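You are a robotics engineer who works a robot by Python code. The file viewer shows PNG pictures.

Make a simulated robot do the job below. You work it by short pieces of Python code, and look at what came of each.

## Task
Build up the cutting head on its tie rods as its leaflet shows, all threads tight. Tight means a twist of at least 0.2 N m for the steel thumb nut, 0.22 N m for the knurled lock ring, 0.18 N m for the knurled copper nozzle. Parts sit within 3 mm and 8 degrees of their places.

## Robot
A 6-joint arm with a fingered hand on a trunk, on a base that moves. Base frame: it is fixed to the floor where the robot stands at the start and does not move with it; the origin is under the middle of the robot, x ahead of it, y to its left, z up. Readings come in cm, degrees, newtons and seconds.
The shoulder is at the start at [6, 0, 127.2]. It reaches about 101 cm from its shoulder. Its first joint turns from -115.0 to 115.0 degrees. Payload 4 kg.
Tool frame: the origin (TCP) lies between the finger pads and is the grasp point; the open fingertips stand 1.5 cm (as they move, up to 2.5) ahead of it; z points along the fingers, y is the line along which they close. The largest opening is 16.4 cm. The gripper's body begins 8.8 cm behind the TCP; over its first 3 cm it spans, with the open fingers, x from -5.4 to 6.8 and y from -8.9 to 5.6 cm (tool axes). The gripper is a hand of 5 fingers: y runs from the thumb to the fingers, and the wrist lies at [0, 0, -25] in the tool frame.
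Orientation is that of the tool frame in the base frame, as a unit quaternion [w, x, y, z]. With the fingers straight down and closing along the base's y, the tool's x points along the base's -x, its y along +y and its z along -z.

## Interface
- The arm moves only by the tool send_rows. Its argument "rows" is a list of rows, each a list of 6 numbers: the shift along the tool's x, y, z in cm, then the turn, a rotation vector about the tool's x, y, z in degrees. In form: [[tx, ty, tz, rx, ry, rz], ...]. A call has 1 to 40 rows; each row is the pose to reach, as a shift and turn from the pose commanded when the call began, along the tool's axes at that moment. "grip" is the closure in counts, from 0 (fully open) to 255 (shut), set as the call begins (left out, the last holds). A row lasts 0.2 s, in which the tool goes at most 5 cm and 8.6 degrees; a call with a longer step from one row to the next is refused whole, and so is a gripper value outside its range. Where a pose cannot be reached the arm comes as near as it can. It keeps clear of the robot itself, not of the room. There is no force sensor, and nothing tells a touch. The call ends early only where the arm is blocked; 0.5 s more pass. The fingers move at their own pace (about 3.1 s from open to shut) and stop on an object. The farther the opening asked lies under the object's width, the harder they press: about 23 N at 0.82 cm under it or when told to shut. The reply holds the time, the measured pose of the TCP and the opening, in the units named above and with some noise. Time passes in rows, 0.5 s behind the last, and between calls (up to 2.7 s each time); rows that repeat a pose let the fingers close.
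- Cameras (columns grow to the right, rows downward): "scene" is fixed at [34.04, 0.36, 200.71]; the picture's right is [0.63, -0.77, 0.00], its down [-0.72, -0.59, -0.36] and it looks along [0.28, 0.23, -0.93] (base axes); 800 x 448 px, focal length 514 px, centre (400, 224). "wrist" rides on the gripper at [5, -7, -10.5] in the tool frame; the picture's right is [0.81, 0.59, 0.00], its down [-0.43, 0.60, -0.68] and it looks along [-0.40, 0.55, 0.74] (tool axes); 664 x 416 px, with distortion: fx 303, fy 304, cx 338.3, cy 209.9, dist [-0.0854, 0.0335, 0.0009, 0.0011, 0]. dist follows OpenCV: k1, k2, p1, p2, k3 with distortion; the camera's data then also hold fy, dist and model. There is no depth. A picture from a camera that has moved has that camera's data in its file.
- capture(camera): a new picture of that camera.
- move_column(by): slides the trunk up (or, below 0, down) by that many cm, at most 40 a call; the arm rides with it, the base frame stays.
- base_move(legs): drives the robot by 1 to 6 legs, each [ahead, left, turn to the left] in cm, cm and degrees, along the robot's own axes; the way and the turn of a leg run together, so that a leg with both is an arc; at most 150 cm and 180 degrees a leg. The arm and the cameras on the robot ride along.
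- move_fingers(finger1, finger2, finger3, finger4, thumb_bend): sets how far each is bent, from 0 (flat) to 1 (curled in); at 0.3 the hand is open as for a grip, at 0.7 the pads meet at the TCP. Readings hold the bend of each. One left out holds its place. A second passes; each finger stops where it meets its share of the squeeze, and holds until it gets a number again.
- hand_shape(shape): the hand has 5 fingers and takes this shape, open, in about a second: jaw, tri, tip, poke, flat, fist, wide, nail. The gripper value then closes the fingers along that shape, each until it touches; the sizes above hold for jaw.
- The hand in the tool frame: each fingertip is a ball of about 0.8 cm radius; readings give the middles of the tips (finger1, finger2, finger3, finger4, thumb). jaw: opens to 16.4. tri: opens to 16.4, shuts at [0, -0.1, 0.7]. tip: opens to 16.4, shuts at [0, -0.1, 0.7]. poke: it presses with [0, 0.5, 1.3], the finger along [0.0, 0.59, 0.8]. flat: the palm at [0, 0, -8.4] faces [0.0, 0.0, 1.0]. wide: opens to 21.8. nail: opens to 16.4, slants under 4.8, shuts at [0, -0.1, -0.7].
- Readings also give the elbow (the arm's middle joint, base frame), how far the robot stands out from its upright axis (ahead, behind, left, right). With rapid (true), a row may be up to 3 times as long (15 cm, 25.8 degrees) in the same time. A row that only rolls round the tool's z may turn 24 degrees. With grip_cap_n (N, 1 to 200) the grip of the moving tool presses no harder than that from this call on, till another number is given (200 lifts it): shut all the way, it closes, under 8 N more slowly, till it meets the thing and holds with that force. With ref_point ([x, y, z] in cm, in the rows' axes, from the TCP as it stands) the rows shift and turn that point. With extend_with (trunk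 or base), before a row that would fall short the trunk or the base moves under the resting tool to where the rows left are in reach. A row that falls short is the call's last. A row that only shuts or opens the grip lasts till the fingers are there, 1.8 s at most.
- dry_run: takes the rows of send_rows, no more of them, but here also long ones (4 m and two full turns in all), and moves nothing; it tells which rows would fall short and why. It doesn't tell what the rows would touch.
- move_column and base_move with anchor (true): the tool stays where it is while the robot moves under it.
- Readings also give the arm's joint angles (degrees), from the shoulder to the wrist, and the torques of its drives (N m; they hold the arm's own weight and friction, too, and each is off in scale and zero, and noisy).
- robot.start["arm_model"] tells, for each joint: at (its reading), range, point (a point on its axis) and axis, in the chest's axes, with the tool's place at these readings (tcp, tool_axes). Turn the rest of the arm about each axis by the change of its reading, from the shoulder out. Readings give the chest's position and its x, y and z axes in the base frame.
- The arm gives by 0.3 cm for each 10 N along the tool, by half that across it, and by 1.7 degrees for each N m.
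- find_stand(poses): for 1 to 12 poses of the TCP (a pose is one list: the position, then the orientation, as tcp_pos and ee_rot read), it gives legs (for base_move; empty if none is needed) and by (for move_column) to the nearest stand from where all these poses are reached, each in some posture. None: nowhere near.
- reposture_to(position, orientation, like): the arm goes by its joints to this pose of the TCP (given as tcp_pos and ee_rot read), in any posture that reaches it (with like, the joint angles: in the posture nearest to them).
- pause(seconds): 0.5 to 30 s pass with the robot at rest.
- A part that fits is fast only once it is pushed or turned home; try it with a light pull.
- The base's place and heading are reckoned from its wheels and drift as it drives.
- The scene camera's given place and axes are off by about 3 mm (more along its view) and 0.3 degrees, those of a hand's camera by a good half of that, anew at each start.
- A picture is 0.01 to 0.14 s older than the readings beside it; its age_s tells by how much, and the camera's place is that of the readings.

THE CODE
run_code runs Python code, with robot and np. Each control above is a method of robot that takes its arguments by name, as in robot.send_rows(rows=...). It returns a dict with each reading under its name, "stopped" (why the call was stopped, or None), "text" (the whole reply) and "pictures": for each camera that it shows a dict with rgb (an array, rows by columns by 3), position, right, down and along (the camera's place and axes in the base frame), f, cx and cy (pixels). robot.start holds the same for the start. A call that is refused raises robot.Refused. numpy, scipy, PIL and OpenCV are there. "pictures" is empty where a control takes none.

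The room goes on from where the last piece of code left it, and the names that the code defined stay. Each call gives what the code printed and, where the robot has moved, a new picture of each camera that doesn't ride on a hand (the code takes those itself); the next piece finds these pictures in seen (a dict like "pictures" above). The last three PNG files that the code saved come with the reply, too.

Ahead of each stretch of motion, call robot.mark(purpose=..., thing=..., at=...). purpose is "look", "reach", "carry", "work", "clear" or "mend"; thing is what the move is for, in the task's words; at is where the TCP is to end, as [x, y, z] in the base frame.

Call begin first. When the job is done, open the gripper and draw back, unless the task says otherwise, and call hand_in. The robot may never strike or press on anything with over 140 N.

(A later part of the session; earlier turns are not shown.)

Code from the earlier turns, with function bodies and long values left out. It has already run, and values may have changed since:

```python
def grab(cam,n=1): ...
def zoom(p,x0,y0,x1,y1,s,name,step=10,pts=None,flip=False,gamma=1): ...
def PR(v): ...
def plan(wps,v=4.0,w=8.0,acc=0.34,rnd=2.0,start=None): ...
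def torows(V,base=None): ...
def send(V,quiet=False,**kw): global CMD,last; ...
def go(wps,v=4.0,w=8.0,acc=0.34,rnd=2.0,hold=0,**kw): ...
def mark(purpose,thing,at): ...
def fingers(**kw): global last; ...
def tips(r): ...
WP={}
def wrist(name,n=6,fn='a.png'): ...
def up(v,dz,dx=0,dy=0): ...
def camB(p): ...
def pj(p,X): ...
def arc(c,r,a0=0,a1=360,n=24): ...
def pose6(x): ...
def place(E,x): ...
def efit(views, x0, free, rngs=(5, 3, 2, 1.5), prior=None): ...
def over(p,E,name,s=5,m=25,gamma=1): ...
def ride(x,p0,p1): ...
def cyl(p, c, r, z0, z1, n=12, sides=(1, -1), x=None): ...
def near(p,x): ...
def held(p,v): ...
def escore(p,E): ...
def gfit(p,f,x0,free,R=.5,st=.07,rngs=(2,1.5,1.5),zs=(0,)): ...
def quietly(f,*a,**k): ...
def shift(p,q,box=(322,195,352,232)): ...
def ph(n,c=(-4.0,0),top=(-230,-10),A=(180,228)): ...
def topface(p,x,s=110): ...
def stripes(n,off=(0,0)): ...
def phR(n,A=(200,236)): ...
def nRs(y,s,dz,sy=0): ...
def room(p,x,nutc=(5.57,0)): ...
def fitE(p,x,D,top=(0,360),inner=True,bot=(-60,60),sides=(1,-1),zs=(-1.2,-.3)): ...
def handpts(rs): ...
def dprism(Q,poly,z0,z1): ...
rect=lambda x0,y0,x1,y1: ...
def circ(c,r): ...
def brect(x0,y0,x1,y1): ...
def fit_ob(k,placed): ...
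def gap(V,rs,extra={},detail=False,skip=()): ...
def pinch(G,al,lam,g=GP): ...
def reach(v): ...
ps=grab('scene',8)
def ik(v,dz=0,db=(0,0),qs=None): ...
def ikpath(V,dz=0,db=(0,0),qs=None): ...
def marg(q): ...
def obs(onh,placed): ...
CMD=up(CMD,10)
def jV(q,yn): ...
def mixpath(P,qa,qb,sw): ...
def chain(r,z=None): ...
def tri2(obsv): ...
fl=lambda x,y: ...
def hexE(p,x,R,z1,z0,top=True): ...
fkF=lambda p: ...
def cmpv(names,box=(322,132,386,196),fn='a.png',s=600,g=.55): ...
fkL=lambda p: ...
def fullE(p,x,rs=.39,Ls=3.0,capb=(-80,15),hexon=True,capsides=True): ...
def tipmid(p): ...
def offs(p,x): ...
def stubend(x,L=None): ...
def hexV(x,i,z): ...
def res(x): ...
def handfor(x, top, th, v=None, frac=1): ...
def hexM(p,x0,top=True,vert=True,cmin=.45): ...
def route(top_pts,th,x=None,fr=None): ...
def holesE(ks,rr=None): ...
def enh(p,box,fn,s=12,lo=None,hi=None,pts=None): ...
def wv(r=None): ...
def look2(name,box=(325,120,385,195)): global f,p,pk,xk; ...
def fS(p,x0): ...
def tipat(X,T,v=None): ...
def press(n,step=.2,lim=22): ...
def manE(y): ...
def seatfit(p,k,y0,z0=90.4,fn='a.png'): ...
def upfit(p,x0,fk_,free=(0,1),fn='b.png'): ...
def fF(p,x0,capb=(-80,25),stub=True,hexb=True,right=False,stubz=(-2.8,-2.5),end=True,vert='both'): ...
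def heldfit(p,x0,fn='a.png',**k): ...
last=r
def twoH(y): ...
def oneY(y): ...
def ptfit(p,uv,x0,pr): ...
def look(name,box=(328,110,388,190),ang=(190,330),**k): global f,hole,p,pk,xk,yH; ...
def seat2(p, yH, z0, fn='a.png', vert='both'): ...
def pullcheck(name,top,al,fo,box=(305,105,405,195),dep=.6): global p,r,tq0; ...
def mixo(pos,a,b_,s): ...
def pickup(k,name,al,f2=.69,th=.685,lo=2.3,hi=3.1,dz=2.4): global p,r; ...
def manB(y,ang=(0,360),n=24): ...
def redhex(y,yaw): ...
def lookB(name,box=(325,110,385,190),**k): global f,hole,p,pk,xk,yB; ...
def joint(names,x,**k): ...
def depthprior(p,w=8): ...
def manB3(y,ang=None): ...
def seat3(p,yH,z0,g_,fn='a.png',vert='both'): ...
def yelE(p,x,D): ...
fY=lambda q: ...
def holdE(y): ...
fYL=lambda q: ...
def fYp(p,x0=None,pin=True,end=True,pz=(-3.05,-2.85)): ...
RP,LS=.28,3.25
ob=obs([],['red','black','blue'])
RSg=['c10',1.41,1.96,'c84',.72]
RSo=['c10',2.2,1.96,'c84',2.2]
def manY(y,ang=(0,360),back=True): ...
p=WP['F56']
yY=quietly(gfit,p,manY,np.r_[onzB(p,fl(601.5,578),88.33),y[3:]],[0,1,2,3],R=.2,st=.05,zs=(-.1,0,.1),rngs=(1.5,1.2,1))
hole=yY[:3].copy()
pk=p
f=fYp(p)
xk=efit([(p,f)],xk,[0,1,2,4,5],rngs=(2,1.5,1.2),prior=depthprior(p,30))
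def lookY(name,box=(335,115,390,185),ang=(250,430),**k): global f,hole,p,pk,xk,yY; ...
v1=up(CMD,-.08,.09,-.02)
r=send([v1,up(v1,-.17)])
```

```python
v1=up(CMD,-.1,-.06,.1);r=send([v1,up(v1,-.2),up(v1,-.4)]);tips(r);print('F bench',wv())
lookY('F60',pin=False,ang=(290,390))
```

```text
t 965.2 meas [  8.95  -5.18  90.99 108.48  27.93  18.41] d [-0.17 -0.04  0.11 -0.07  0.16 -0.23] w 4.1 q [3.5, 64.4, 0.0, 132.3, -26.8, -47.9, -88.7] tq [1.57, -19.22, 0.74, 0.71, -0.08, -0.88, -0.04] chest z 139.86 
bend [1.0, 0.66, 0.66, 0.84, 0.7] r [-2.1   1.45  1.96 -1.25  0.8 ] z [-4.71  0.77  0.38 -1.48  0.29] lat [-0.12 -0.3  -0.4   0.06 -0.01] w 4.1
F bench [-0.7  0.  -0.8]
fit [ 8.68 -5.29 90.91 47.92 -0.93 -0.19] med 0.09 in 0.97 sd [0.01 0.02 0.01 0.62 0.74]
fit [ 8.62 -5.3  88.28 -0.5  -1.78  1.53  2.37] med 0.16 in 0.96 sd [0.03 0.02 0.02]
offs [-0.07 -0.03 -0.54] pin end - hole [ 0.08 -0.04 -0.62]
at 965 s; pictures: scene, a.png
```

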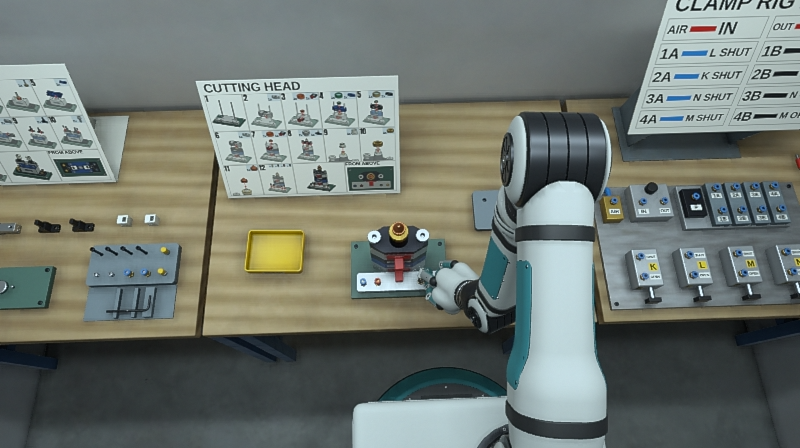

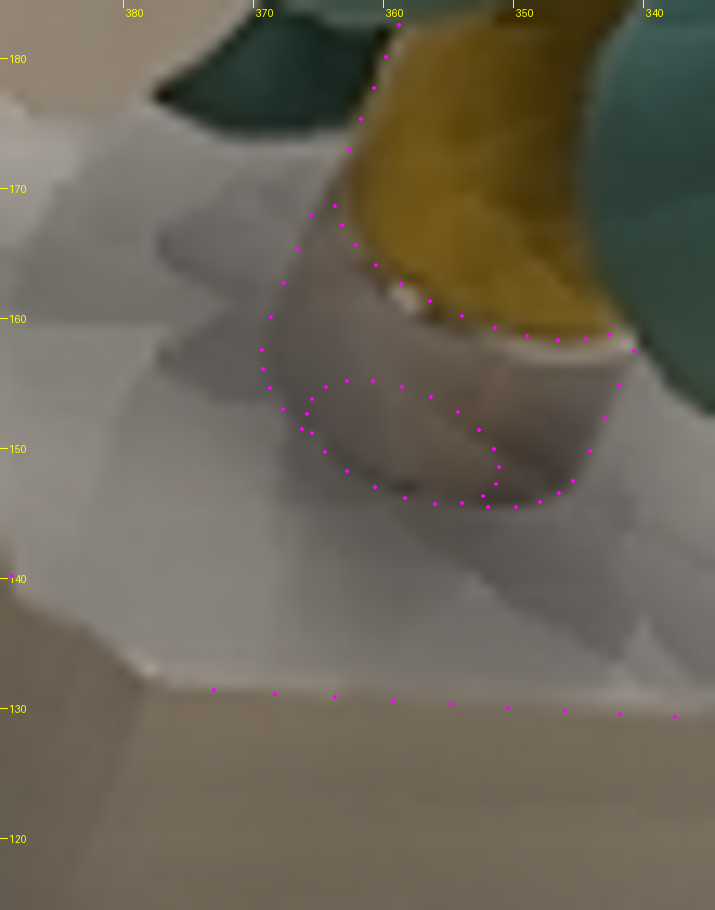

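```python
r=fingers(finger2=0.635,thumb_bend=0.635)
T3=np.array(last['fingertips'][2])+[.08,.1,0]
ns=['F56','F57','F58','F59','F60']
of=np.mean([held(WP[n],T3)[:3]-(PR(WP[n]['cmd'])[0]+PR(WP[n]['cmd'])[1]@T3) for n in ns],0);print(of.round(2))
hole=np.array([8.66,-5.36,88.35]);top=hole[2]+2.4+.17
fo={'fit':(circ(hole[:2],.62),88.2,top-.1),**obs([],['red','black','blue'])}
vP=tipat([*hole[:2],top+.8+.3],T3,pinch([0,0,0],306,30));print(gap(up(vP,-.9),RSo,fo,detail=1.2))
W_=[up(CMD,1.1),up(vP,.45),vP];V=plan(W_,v=.8,w=3.5,rnd=.5);print((vP-CMD).round(2),[gap(up(v,.15),RSo,fo) for v in V])
mark('work','yellow plug',up(vP,-1))
r=send(V);tq0=np.array(r['joint torques']);tips(r)
def seatY(p,y0,z0,fn='a.png'):
    g_=lambda y:manY(y,None);y=quietly(gfit,p,g_,y0,[0,1,2],R=.25,st=.05,zs=(-.1,0,.1),rngs=(1.5,1.2,1));hl=y[:3]
    def f(x):
        a=near(p,x);return np.r_[place(np.r_[arc([0,0,-1.69],.6,a-70,a+60,12),arc([0,0,-2.4],.63,a-75,a+75,14)],x),cyl(p,(0,0),.6,-1.55,-1.1,5,x=x),cyl(p,(0,0),.64,-2.3,-1.85,4,x=x)]
    c=camB(p)[0][:2]-hl[:2];c/=np.linalg.norm(c);s_=np.array([-c[1],c[0]]);x0=np.r_[hl[:2],hl[2]+z0,0,0,0]
    bs=max((escore(p,f(x0+np.r_[d*s_,dz,0,0,0])),d,dz) for d in (-.1,-.05,0,.05,.1) for dz in np.arange(-.3,.31,.04));x0+=np.r_[bs[1]*s_,bs[2],0,0,0]
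    def pr(x):
        t,R=pose6(x);b_=t-R[:,2]*2.6;return np.r_[30*((b_[:2]-hl[:2])@c),.5*(np.array([x[5],-x[4]])@c)]
    x=efit([(p,f)],x0,[0,1,2,4,5],rngs=(2,1.5,1.2),prior=pr);t,R=pose6(x);b_=t-R[:,2]*2.4
    print('hole',hl.round(2),'underside',b_.round(2),'proud',round(b_[2]-hl[2],2))
    if fn: over(p,np.r_[f(x),g_(y)],fn,s=9,m=14,gamma=.65)
    return x,y
p=wrist('F61',n=10,fn=None);xs,y_=seatY(p,np.r_[hole,yY[3:]],2.55);print('tip3',held(p,np.array(r['fingertips'][2])+[.08,.1,0])[:3].round(2))
```

```text
bend [1.0, 0.63, 0.66, 0.84, 0.33] r [-2.1   2.06  1.96 -1.25  2.09] z [-4.71  0.8   0.38 -1.48  0.7 ] lat [-0.12  0.01 -0.4   0.06 -0.04] w 4.85
[-0.1  -0.03  0.16]
{'man': (0.38, 1), 'fit': (-1.17, 2)}
[ 1.42 -1.04  0.42 -0.55 -3.5  -1.01] [(-0.01, 'fit', 1), (-0.02, 'fit', 1), (0.08, 'fit', 1), (0.38, 'fit', 1), (0.12, 'fit', 2), (-0.12, 'fit', 2)]
t 968.0 meas [ 10.48  -6.04  91.33 108.    24.66  17.87] d [-0.06  0.13  0.03  0.    0.39  0.23] w 4.91 q [6.3, 62.0, 0.0, 133.4, -30.1, -43.0, -87.3] tq [1.47, -19.01, 0.64, 0.99, -0.05, -0.86, -0.04] chest z 139.86 
bend [1.0, 0.63, 0.66, 0.84, 0.63] r [-2.1   2.22  1.96 -1.25  2.16] z [-4.71  0.68  0.38 -1.48  0.65] lat [-0.12  0.02 -0.4   0.06 -0.01] w 4.91
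fit [ 8.69 -5.37 88.4  -0.5  -1.78  1.53  2.37] med 0.06 in 0.97 sd [0.04 0.02 0.03]
fit [ 8.68 -5.34 90.92  0.   -0.5  -0.1 ] med 0.19 in 1.0 sd [0.03 0.02 0.01 0.58 0.61]
hole [ 8.69 -5.37 88.4 ] underside [ 8.69 -5.36 88.52] proud 0.12
tip3 [ 8.7  -5.27 92.1 ]
at 968 s; pictures: scene, a.png
```

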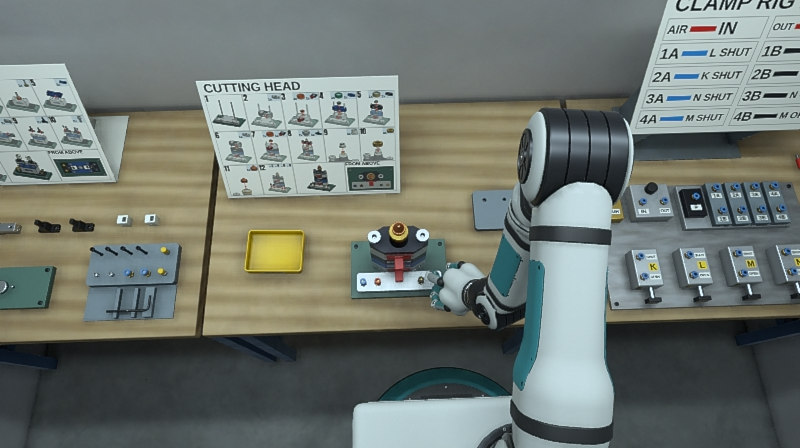

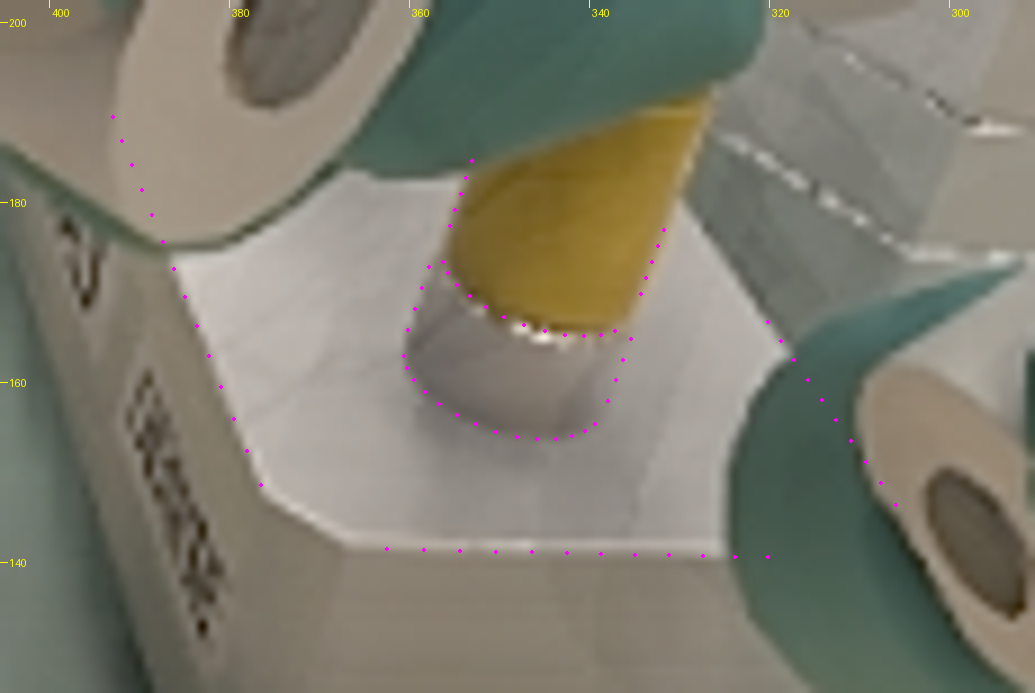

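```python
r=send([up(CMD,-.3,0,-.06),up(CMD,-.55,0,-.06),up(CMD,-.8,0,-.06)],quiet=True);print(wv(),r['fingertips'][2])
if wv()[2]>-11: press(3,lim=11)
p=wrist('F62',n=10,fn=None);xs,y_=seatY(p,y_,2.43)
```

```text
[  0.5   1.8 -15.8] [-1.78, 1.24, 0.33]
fit [ 8.69 -5.35 88.3  -0.5  -1.78  1.53  2.37] med 0.07 in 1.0 sd [0.05 0.03 0.04]
fit [ 8.69 -5.33 90.72  0.   -0.44 -0.02] med 0.13 in 1.0 sd [0.03 0.02 0.01 0.57 0.57]
hole [ 8.69 -5.35 88.3 ] underside [ 8.69 -5.35 88.32] proud 0.02
at 969 s; pictures: scene, a.png
```

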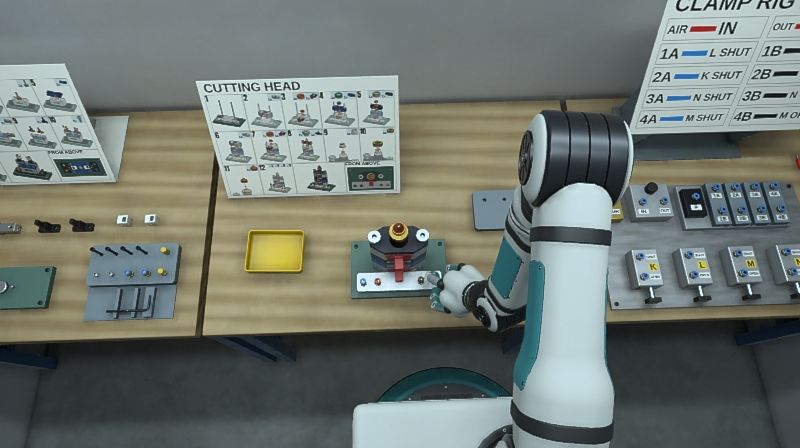

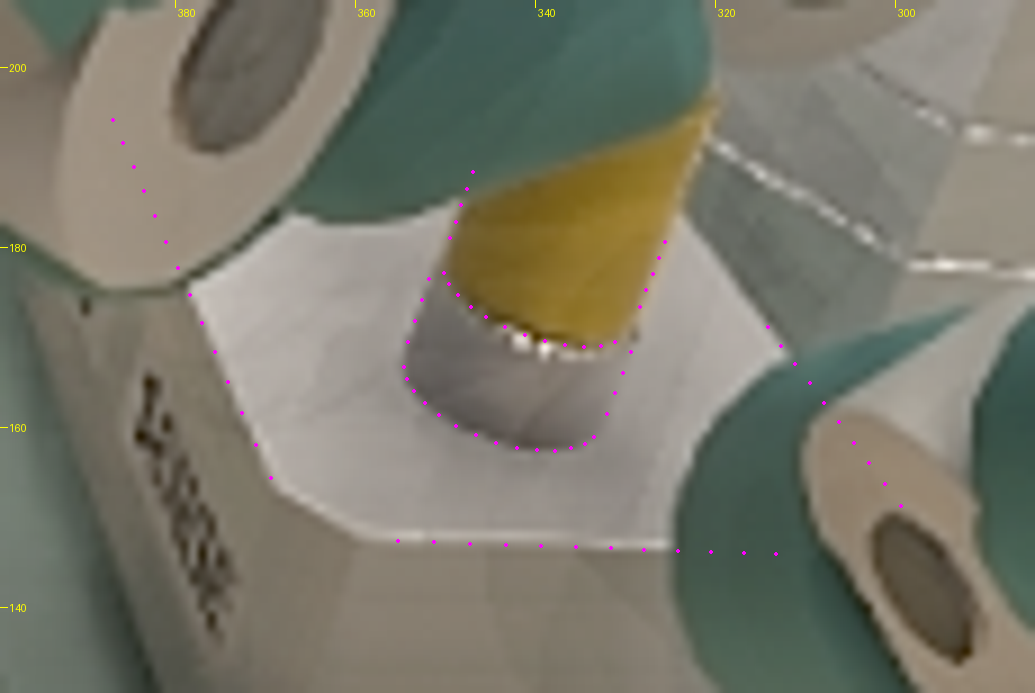

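```python
fo={'fit':(circ([8.68,-5.35],.62),88.2,90.7),**obs([],['red','black','blue'])}
pullcheck('F63',[8.68,-5.35,90.76],303,fo,dep=.55)
for n in 'ab': xs,y_=seatY(WP['F63'+n],y_,2.43)
```

```text
(0.57, 'blackP', 1) [-0.56, -0.08, 0.45, 0.17, 0.08, 0.08, 0.08]
t 971.1 meas [  9.05  -5.38  90.98 104.87  31.11  20.11] d [-0.12 -0.09  0.09 -0.13  0.07 -0.04] w 4.91 q [5.1, 66.3, 0.0, 132.6, -27.9, -53.0, -86.5] tq [1.07, -18.97, 0.77, 0.94, 0.0, -1.04, -0.07] chest z 139.97 
bend [1.0, 0.66, 0.66, 0.84, 0.7] r [-2.1   1.6   2.04 -1.25  1.31] z [-4.71  0.72  0.3  -1.48  0.74] lat [-0.12  0.04 -0.62  0.06 -0.07] w 4.51
[ 0.2 -0.6  0.7]
bend [1.0, 0.64, 0.66, 0.84, 0.69] r [-2.1   1.66  2.04 -1.25  0.88] z [-4.71  0.93  0.3  -1.48  0.41] lat [-0.12 -0.05 -0.62  0.06 -0.01] w 4.2
pull [-1.9 -1.5  1.3]
fit [ 8.64 -5.34 88.42 -0.5  -1.78  1.53  2.37] med 0.11 in 0.97 sd [0.06 0.03 0.04]
fit [ 8.64 -5.33 90.84  0.   -0.1  -0.22] med 0.08 in 1.0 sd [0.02 0.02 0.01 0.47 0.53]
hole [ 8.64 -5.34 88.42] underside [ 8.64 -5.33 88.44] proud 0.02
fit [ 8.8  -5.39 88.45 -0.5  -1.78  1.53  2.37] med 0.05 in 1.0 sd [0.02 0.02 0.02]
fit [ 8.8  -5.41 90.86  0.    0.54  0.03] med 0.08 in 0.98 sd [0.03 0.02 0.01 0.52 0.55]
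hole [ 8.8  -5.39 88.45] underside [ 8.8  -5.39 88.46] proud 0.01
at 973 s; pictures: scene, b.png, a.png
```

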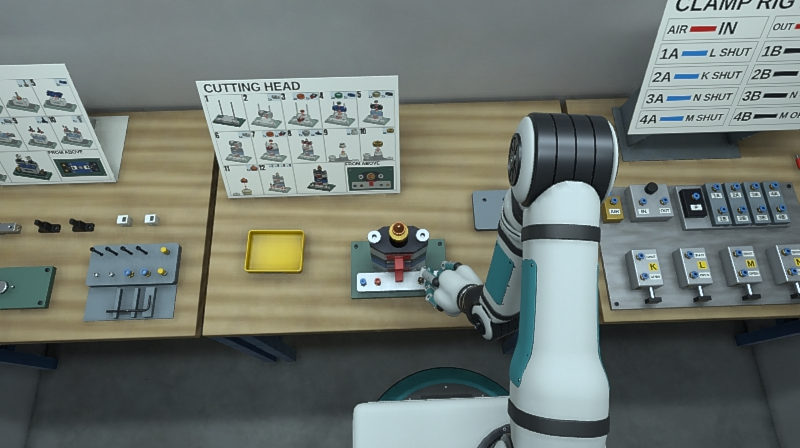

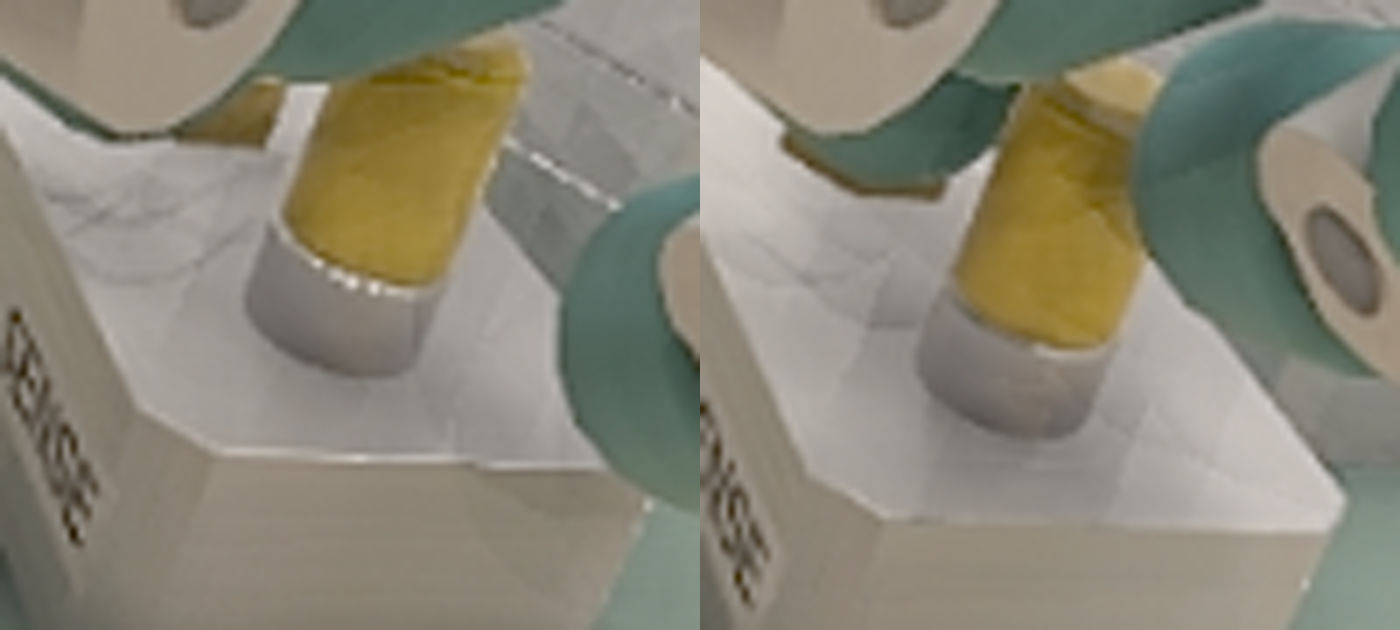

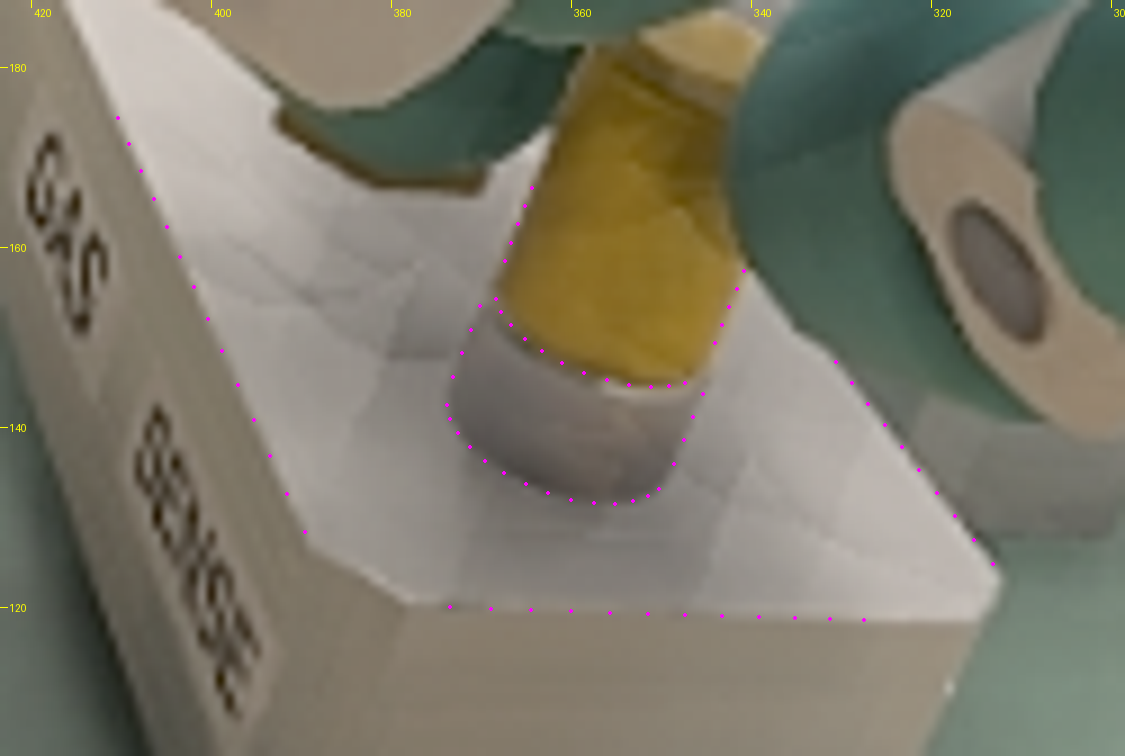

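```python
vE=pinch([23,-6,106],300,30)
W_=[up(CMD,1.7,.3,-.3),up(CMD,4,4,-2),vE];V=plan(W_,v=3.2,w=6,acc=.25,rnd=1.5);ob=obs([],['red','black','blue','yellow']);g_=[gap(v,RSo,ob)[0] for v in V];print(g_,gap(vE,[9.4]*5,ob))
Q=ikpath(V);print(min(marg(q).min() for q in Q),Q[:,5].round(0),Q[:,4].round(0));t_=robot.dry_run(rows=torows(V))['text'];print(t_[:100])
if t_.startswith('every') and min(g_[1:])>.3:
    mark('clear','cutting head',vE)
    r=fingers(finger2=0.62,thumb_bend=0.62)
    r=send(V,grip_cap_n=200)
    r=robot.hand_shape(shape='jaw');last=r;tips(r)
    r=robot.pause(seconds=1.5);last=r;tips(r)
    p=wrist('F64',n=8)
```

```text
[0.04, 0.99, 2.63, 5.28, 7.28, 8.64, 10.43, 11.91, 13.02, 13.59] (8.57, 'nuts', 2)
3.315822537948918 [-52. -52. -51. -48. -43. -38. -34. -30. -28. -28.] [-29. -30. -33. -38. -42. -47. -54. -60. -66. -68.]
every row is in reach
fingertips at the last pose, as now bent (base frame): [[70.5, 0.7, 111.9], [6
bend [1.0, 0.62, 0.66, 0.84, 0.64] r [-2.1   2.31  2.04 -1.25  2.09] z [-4.71  0.87  0.3  -1.48  0.71] lat [-0.12 -0.01 -0.62  0.06  0.05] w 4.91
t 977.0 meas [ 22.9   -6.08 106.9  102.    26.2   14.93] d [-0.07 -0.13  0.15 -0.    0.22 -0.07] w 5.03 q [29.1, 30.4, 0.0, 144.0, -68.1, -27.8, -62.0] tq [1.05, -15.45, 0.9, -1.97, 0.22, -0.74, -0.04] chest z 139.98 
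bend [0.34, 0.31, 0.31, 0.33, 0.32] r [8.17 8.78 8.87 8.31 8.8 ] z [1.09 0.68 0.81 0.9  0.87] lat [-0.    0.05 -0.02 -0.    0.02] w 15.5
bend [0.3, 0.3, 0.3, 0.3, 0.3] r [9.06 8.92 8.96 8.95 9.03] z [0.75 0.76 0.71 0.73 0.65] lat [-0.   -0.06 -0.09 -0.06  0.  ] w 16.39
at 979 s; pictures: scene, a.png
```

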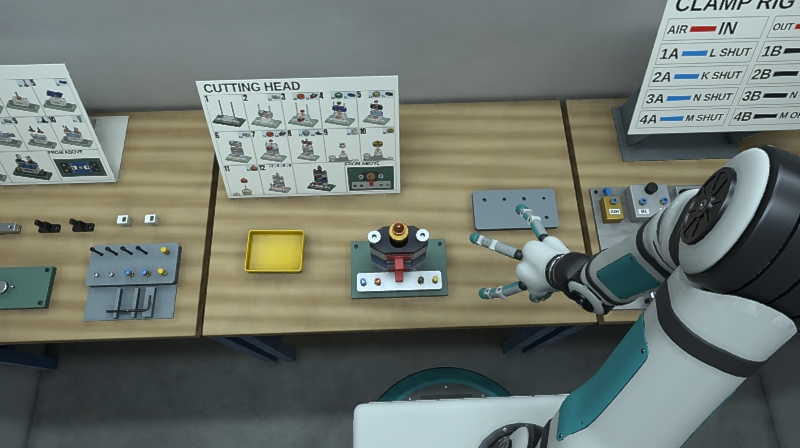

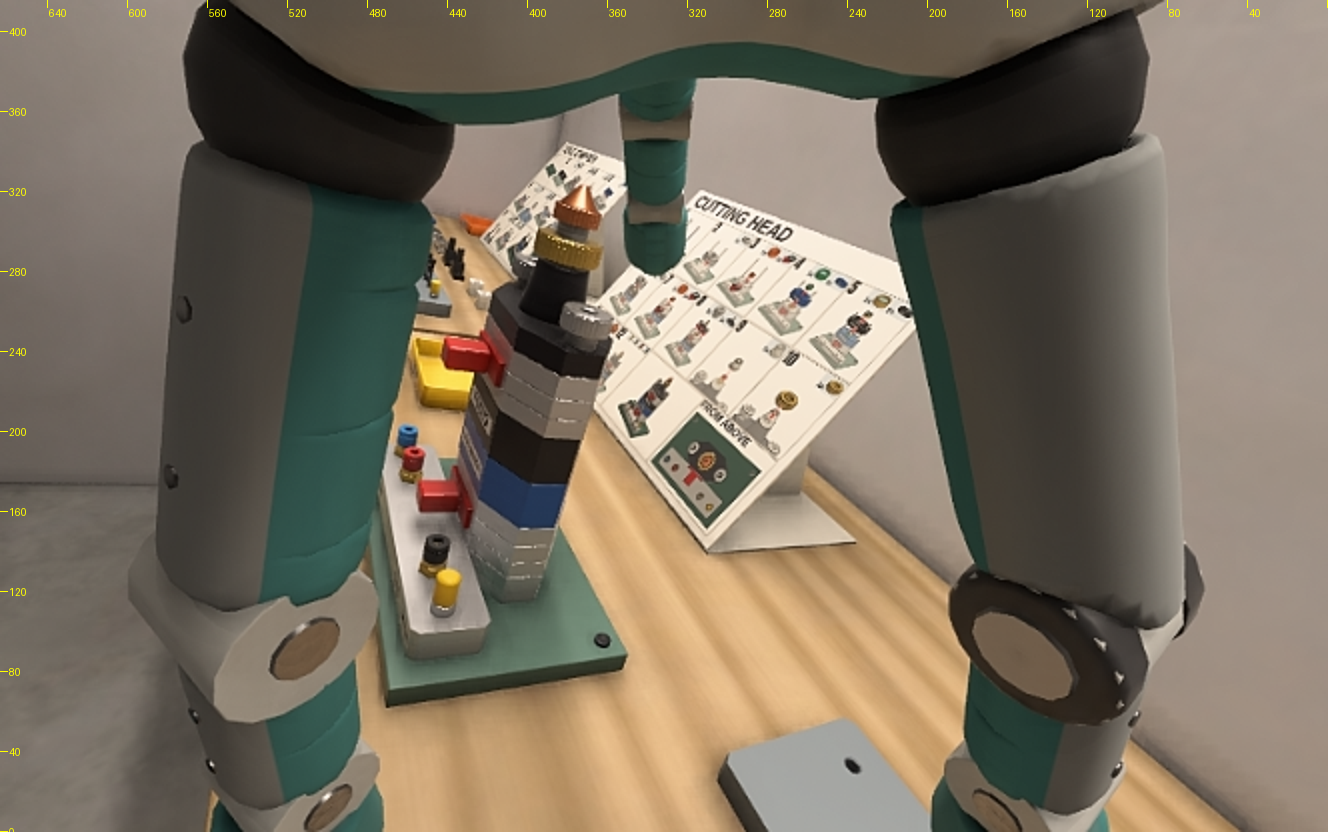

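```python
p=wrist('F64',n=16,fn=None);zoom(p,340,80,490,335,4,'a.png',step=0,flip=True,gamma=.75)
ps2=grab('scene',12);zoom(ps2,330,150,470,310,6,'b.png',step=0)
zoom(WP['F42'],470,195,664,290,7,'c.png',step=0,flip=True)
print(shift(ps,ps2,(245,228,305,274)),shift(ps,ps2,(215,85,390,150)),shift(ps,ps2,(390,255,408,284)))
```

```text
(array([0., 0.]), 1.0) (array([0., 0.]), 1.0) (array([-0.2,  0. ]), 0.97)
at 979 s; pictures: a.png, b.png, c.png
```

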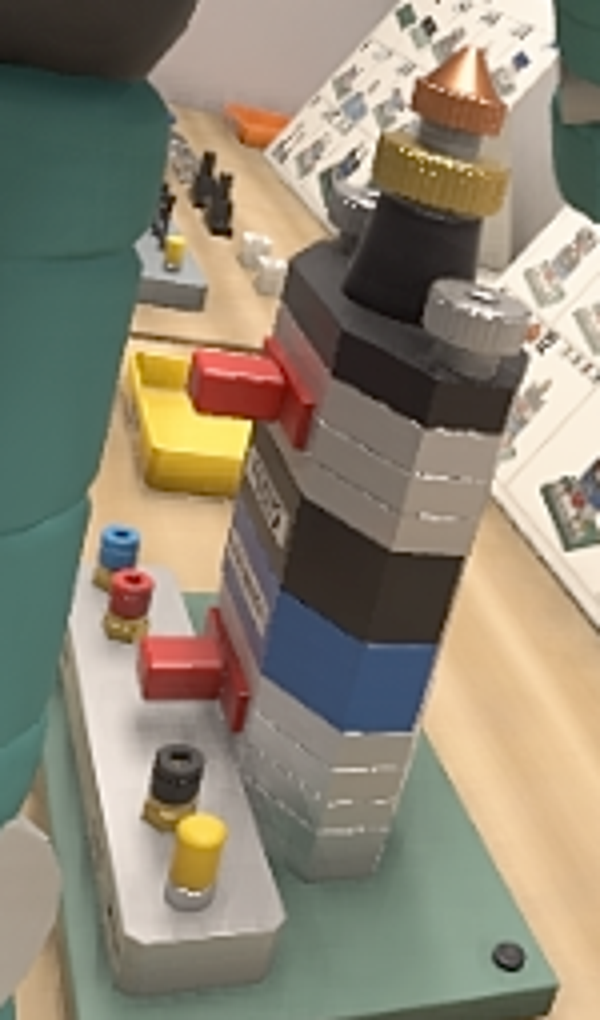

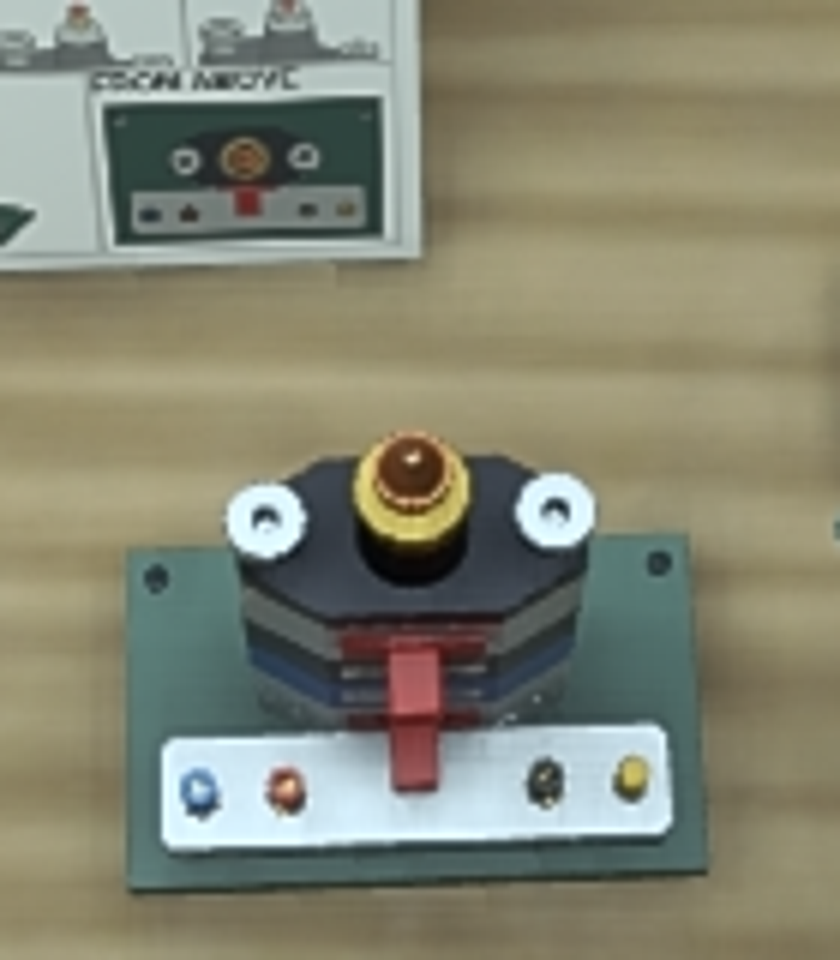

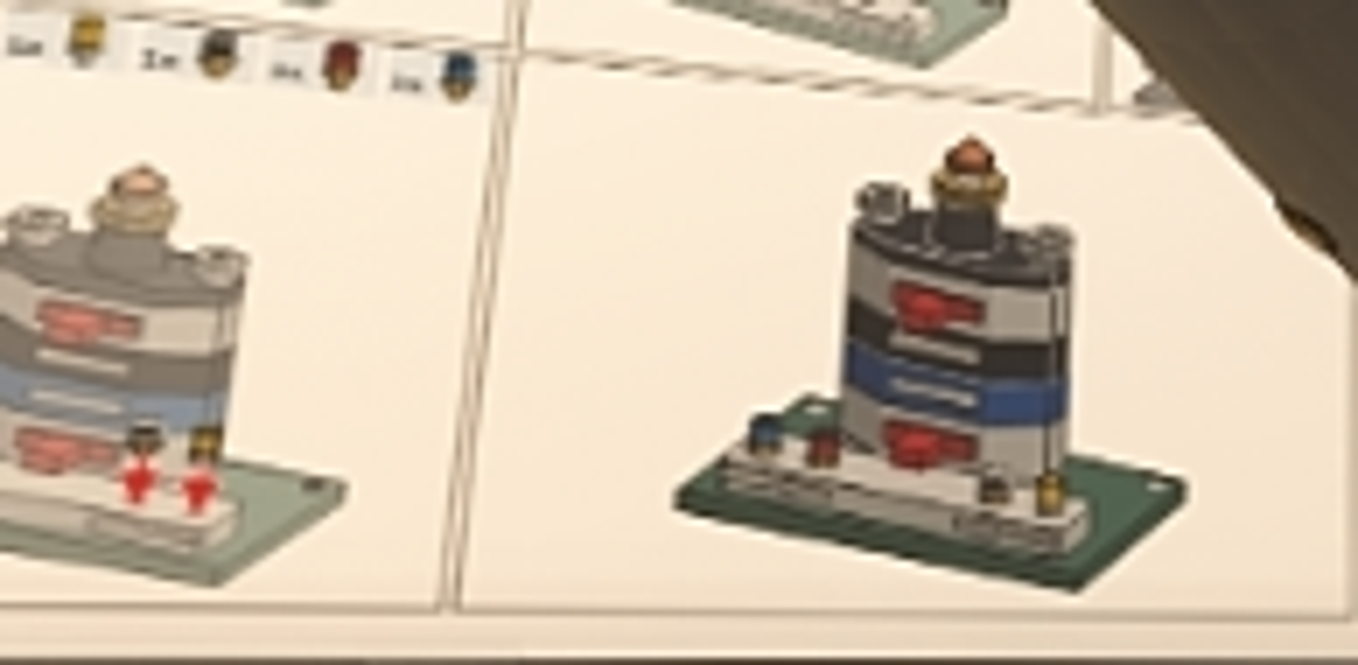

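Request:
hand_in()

```text
Handed in.
```

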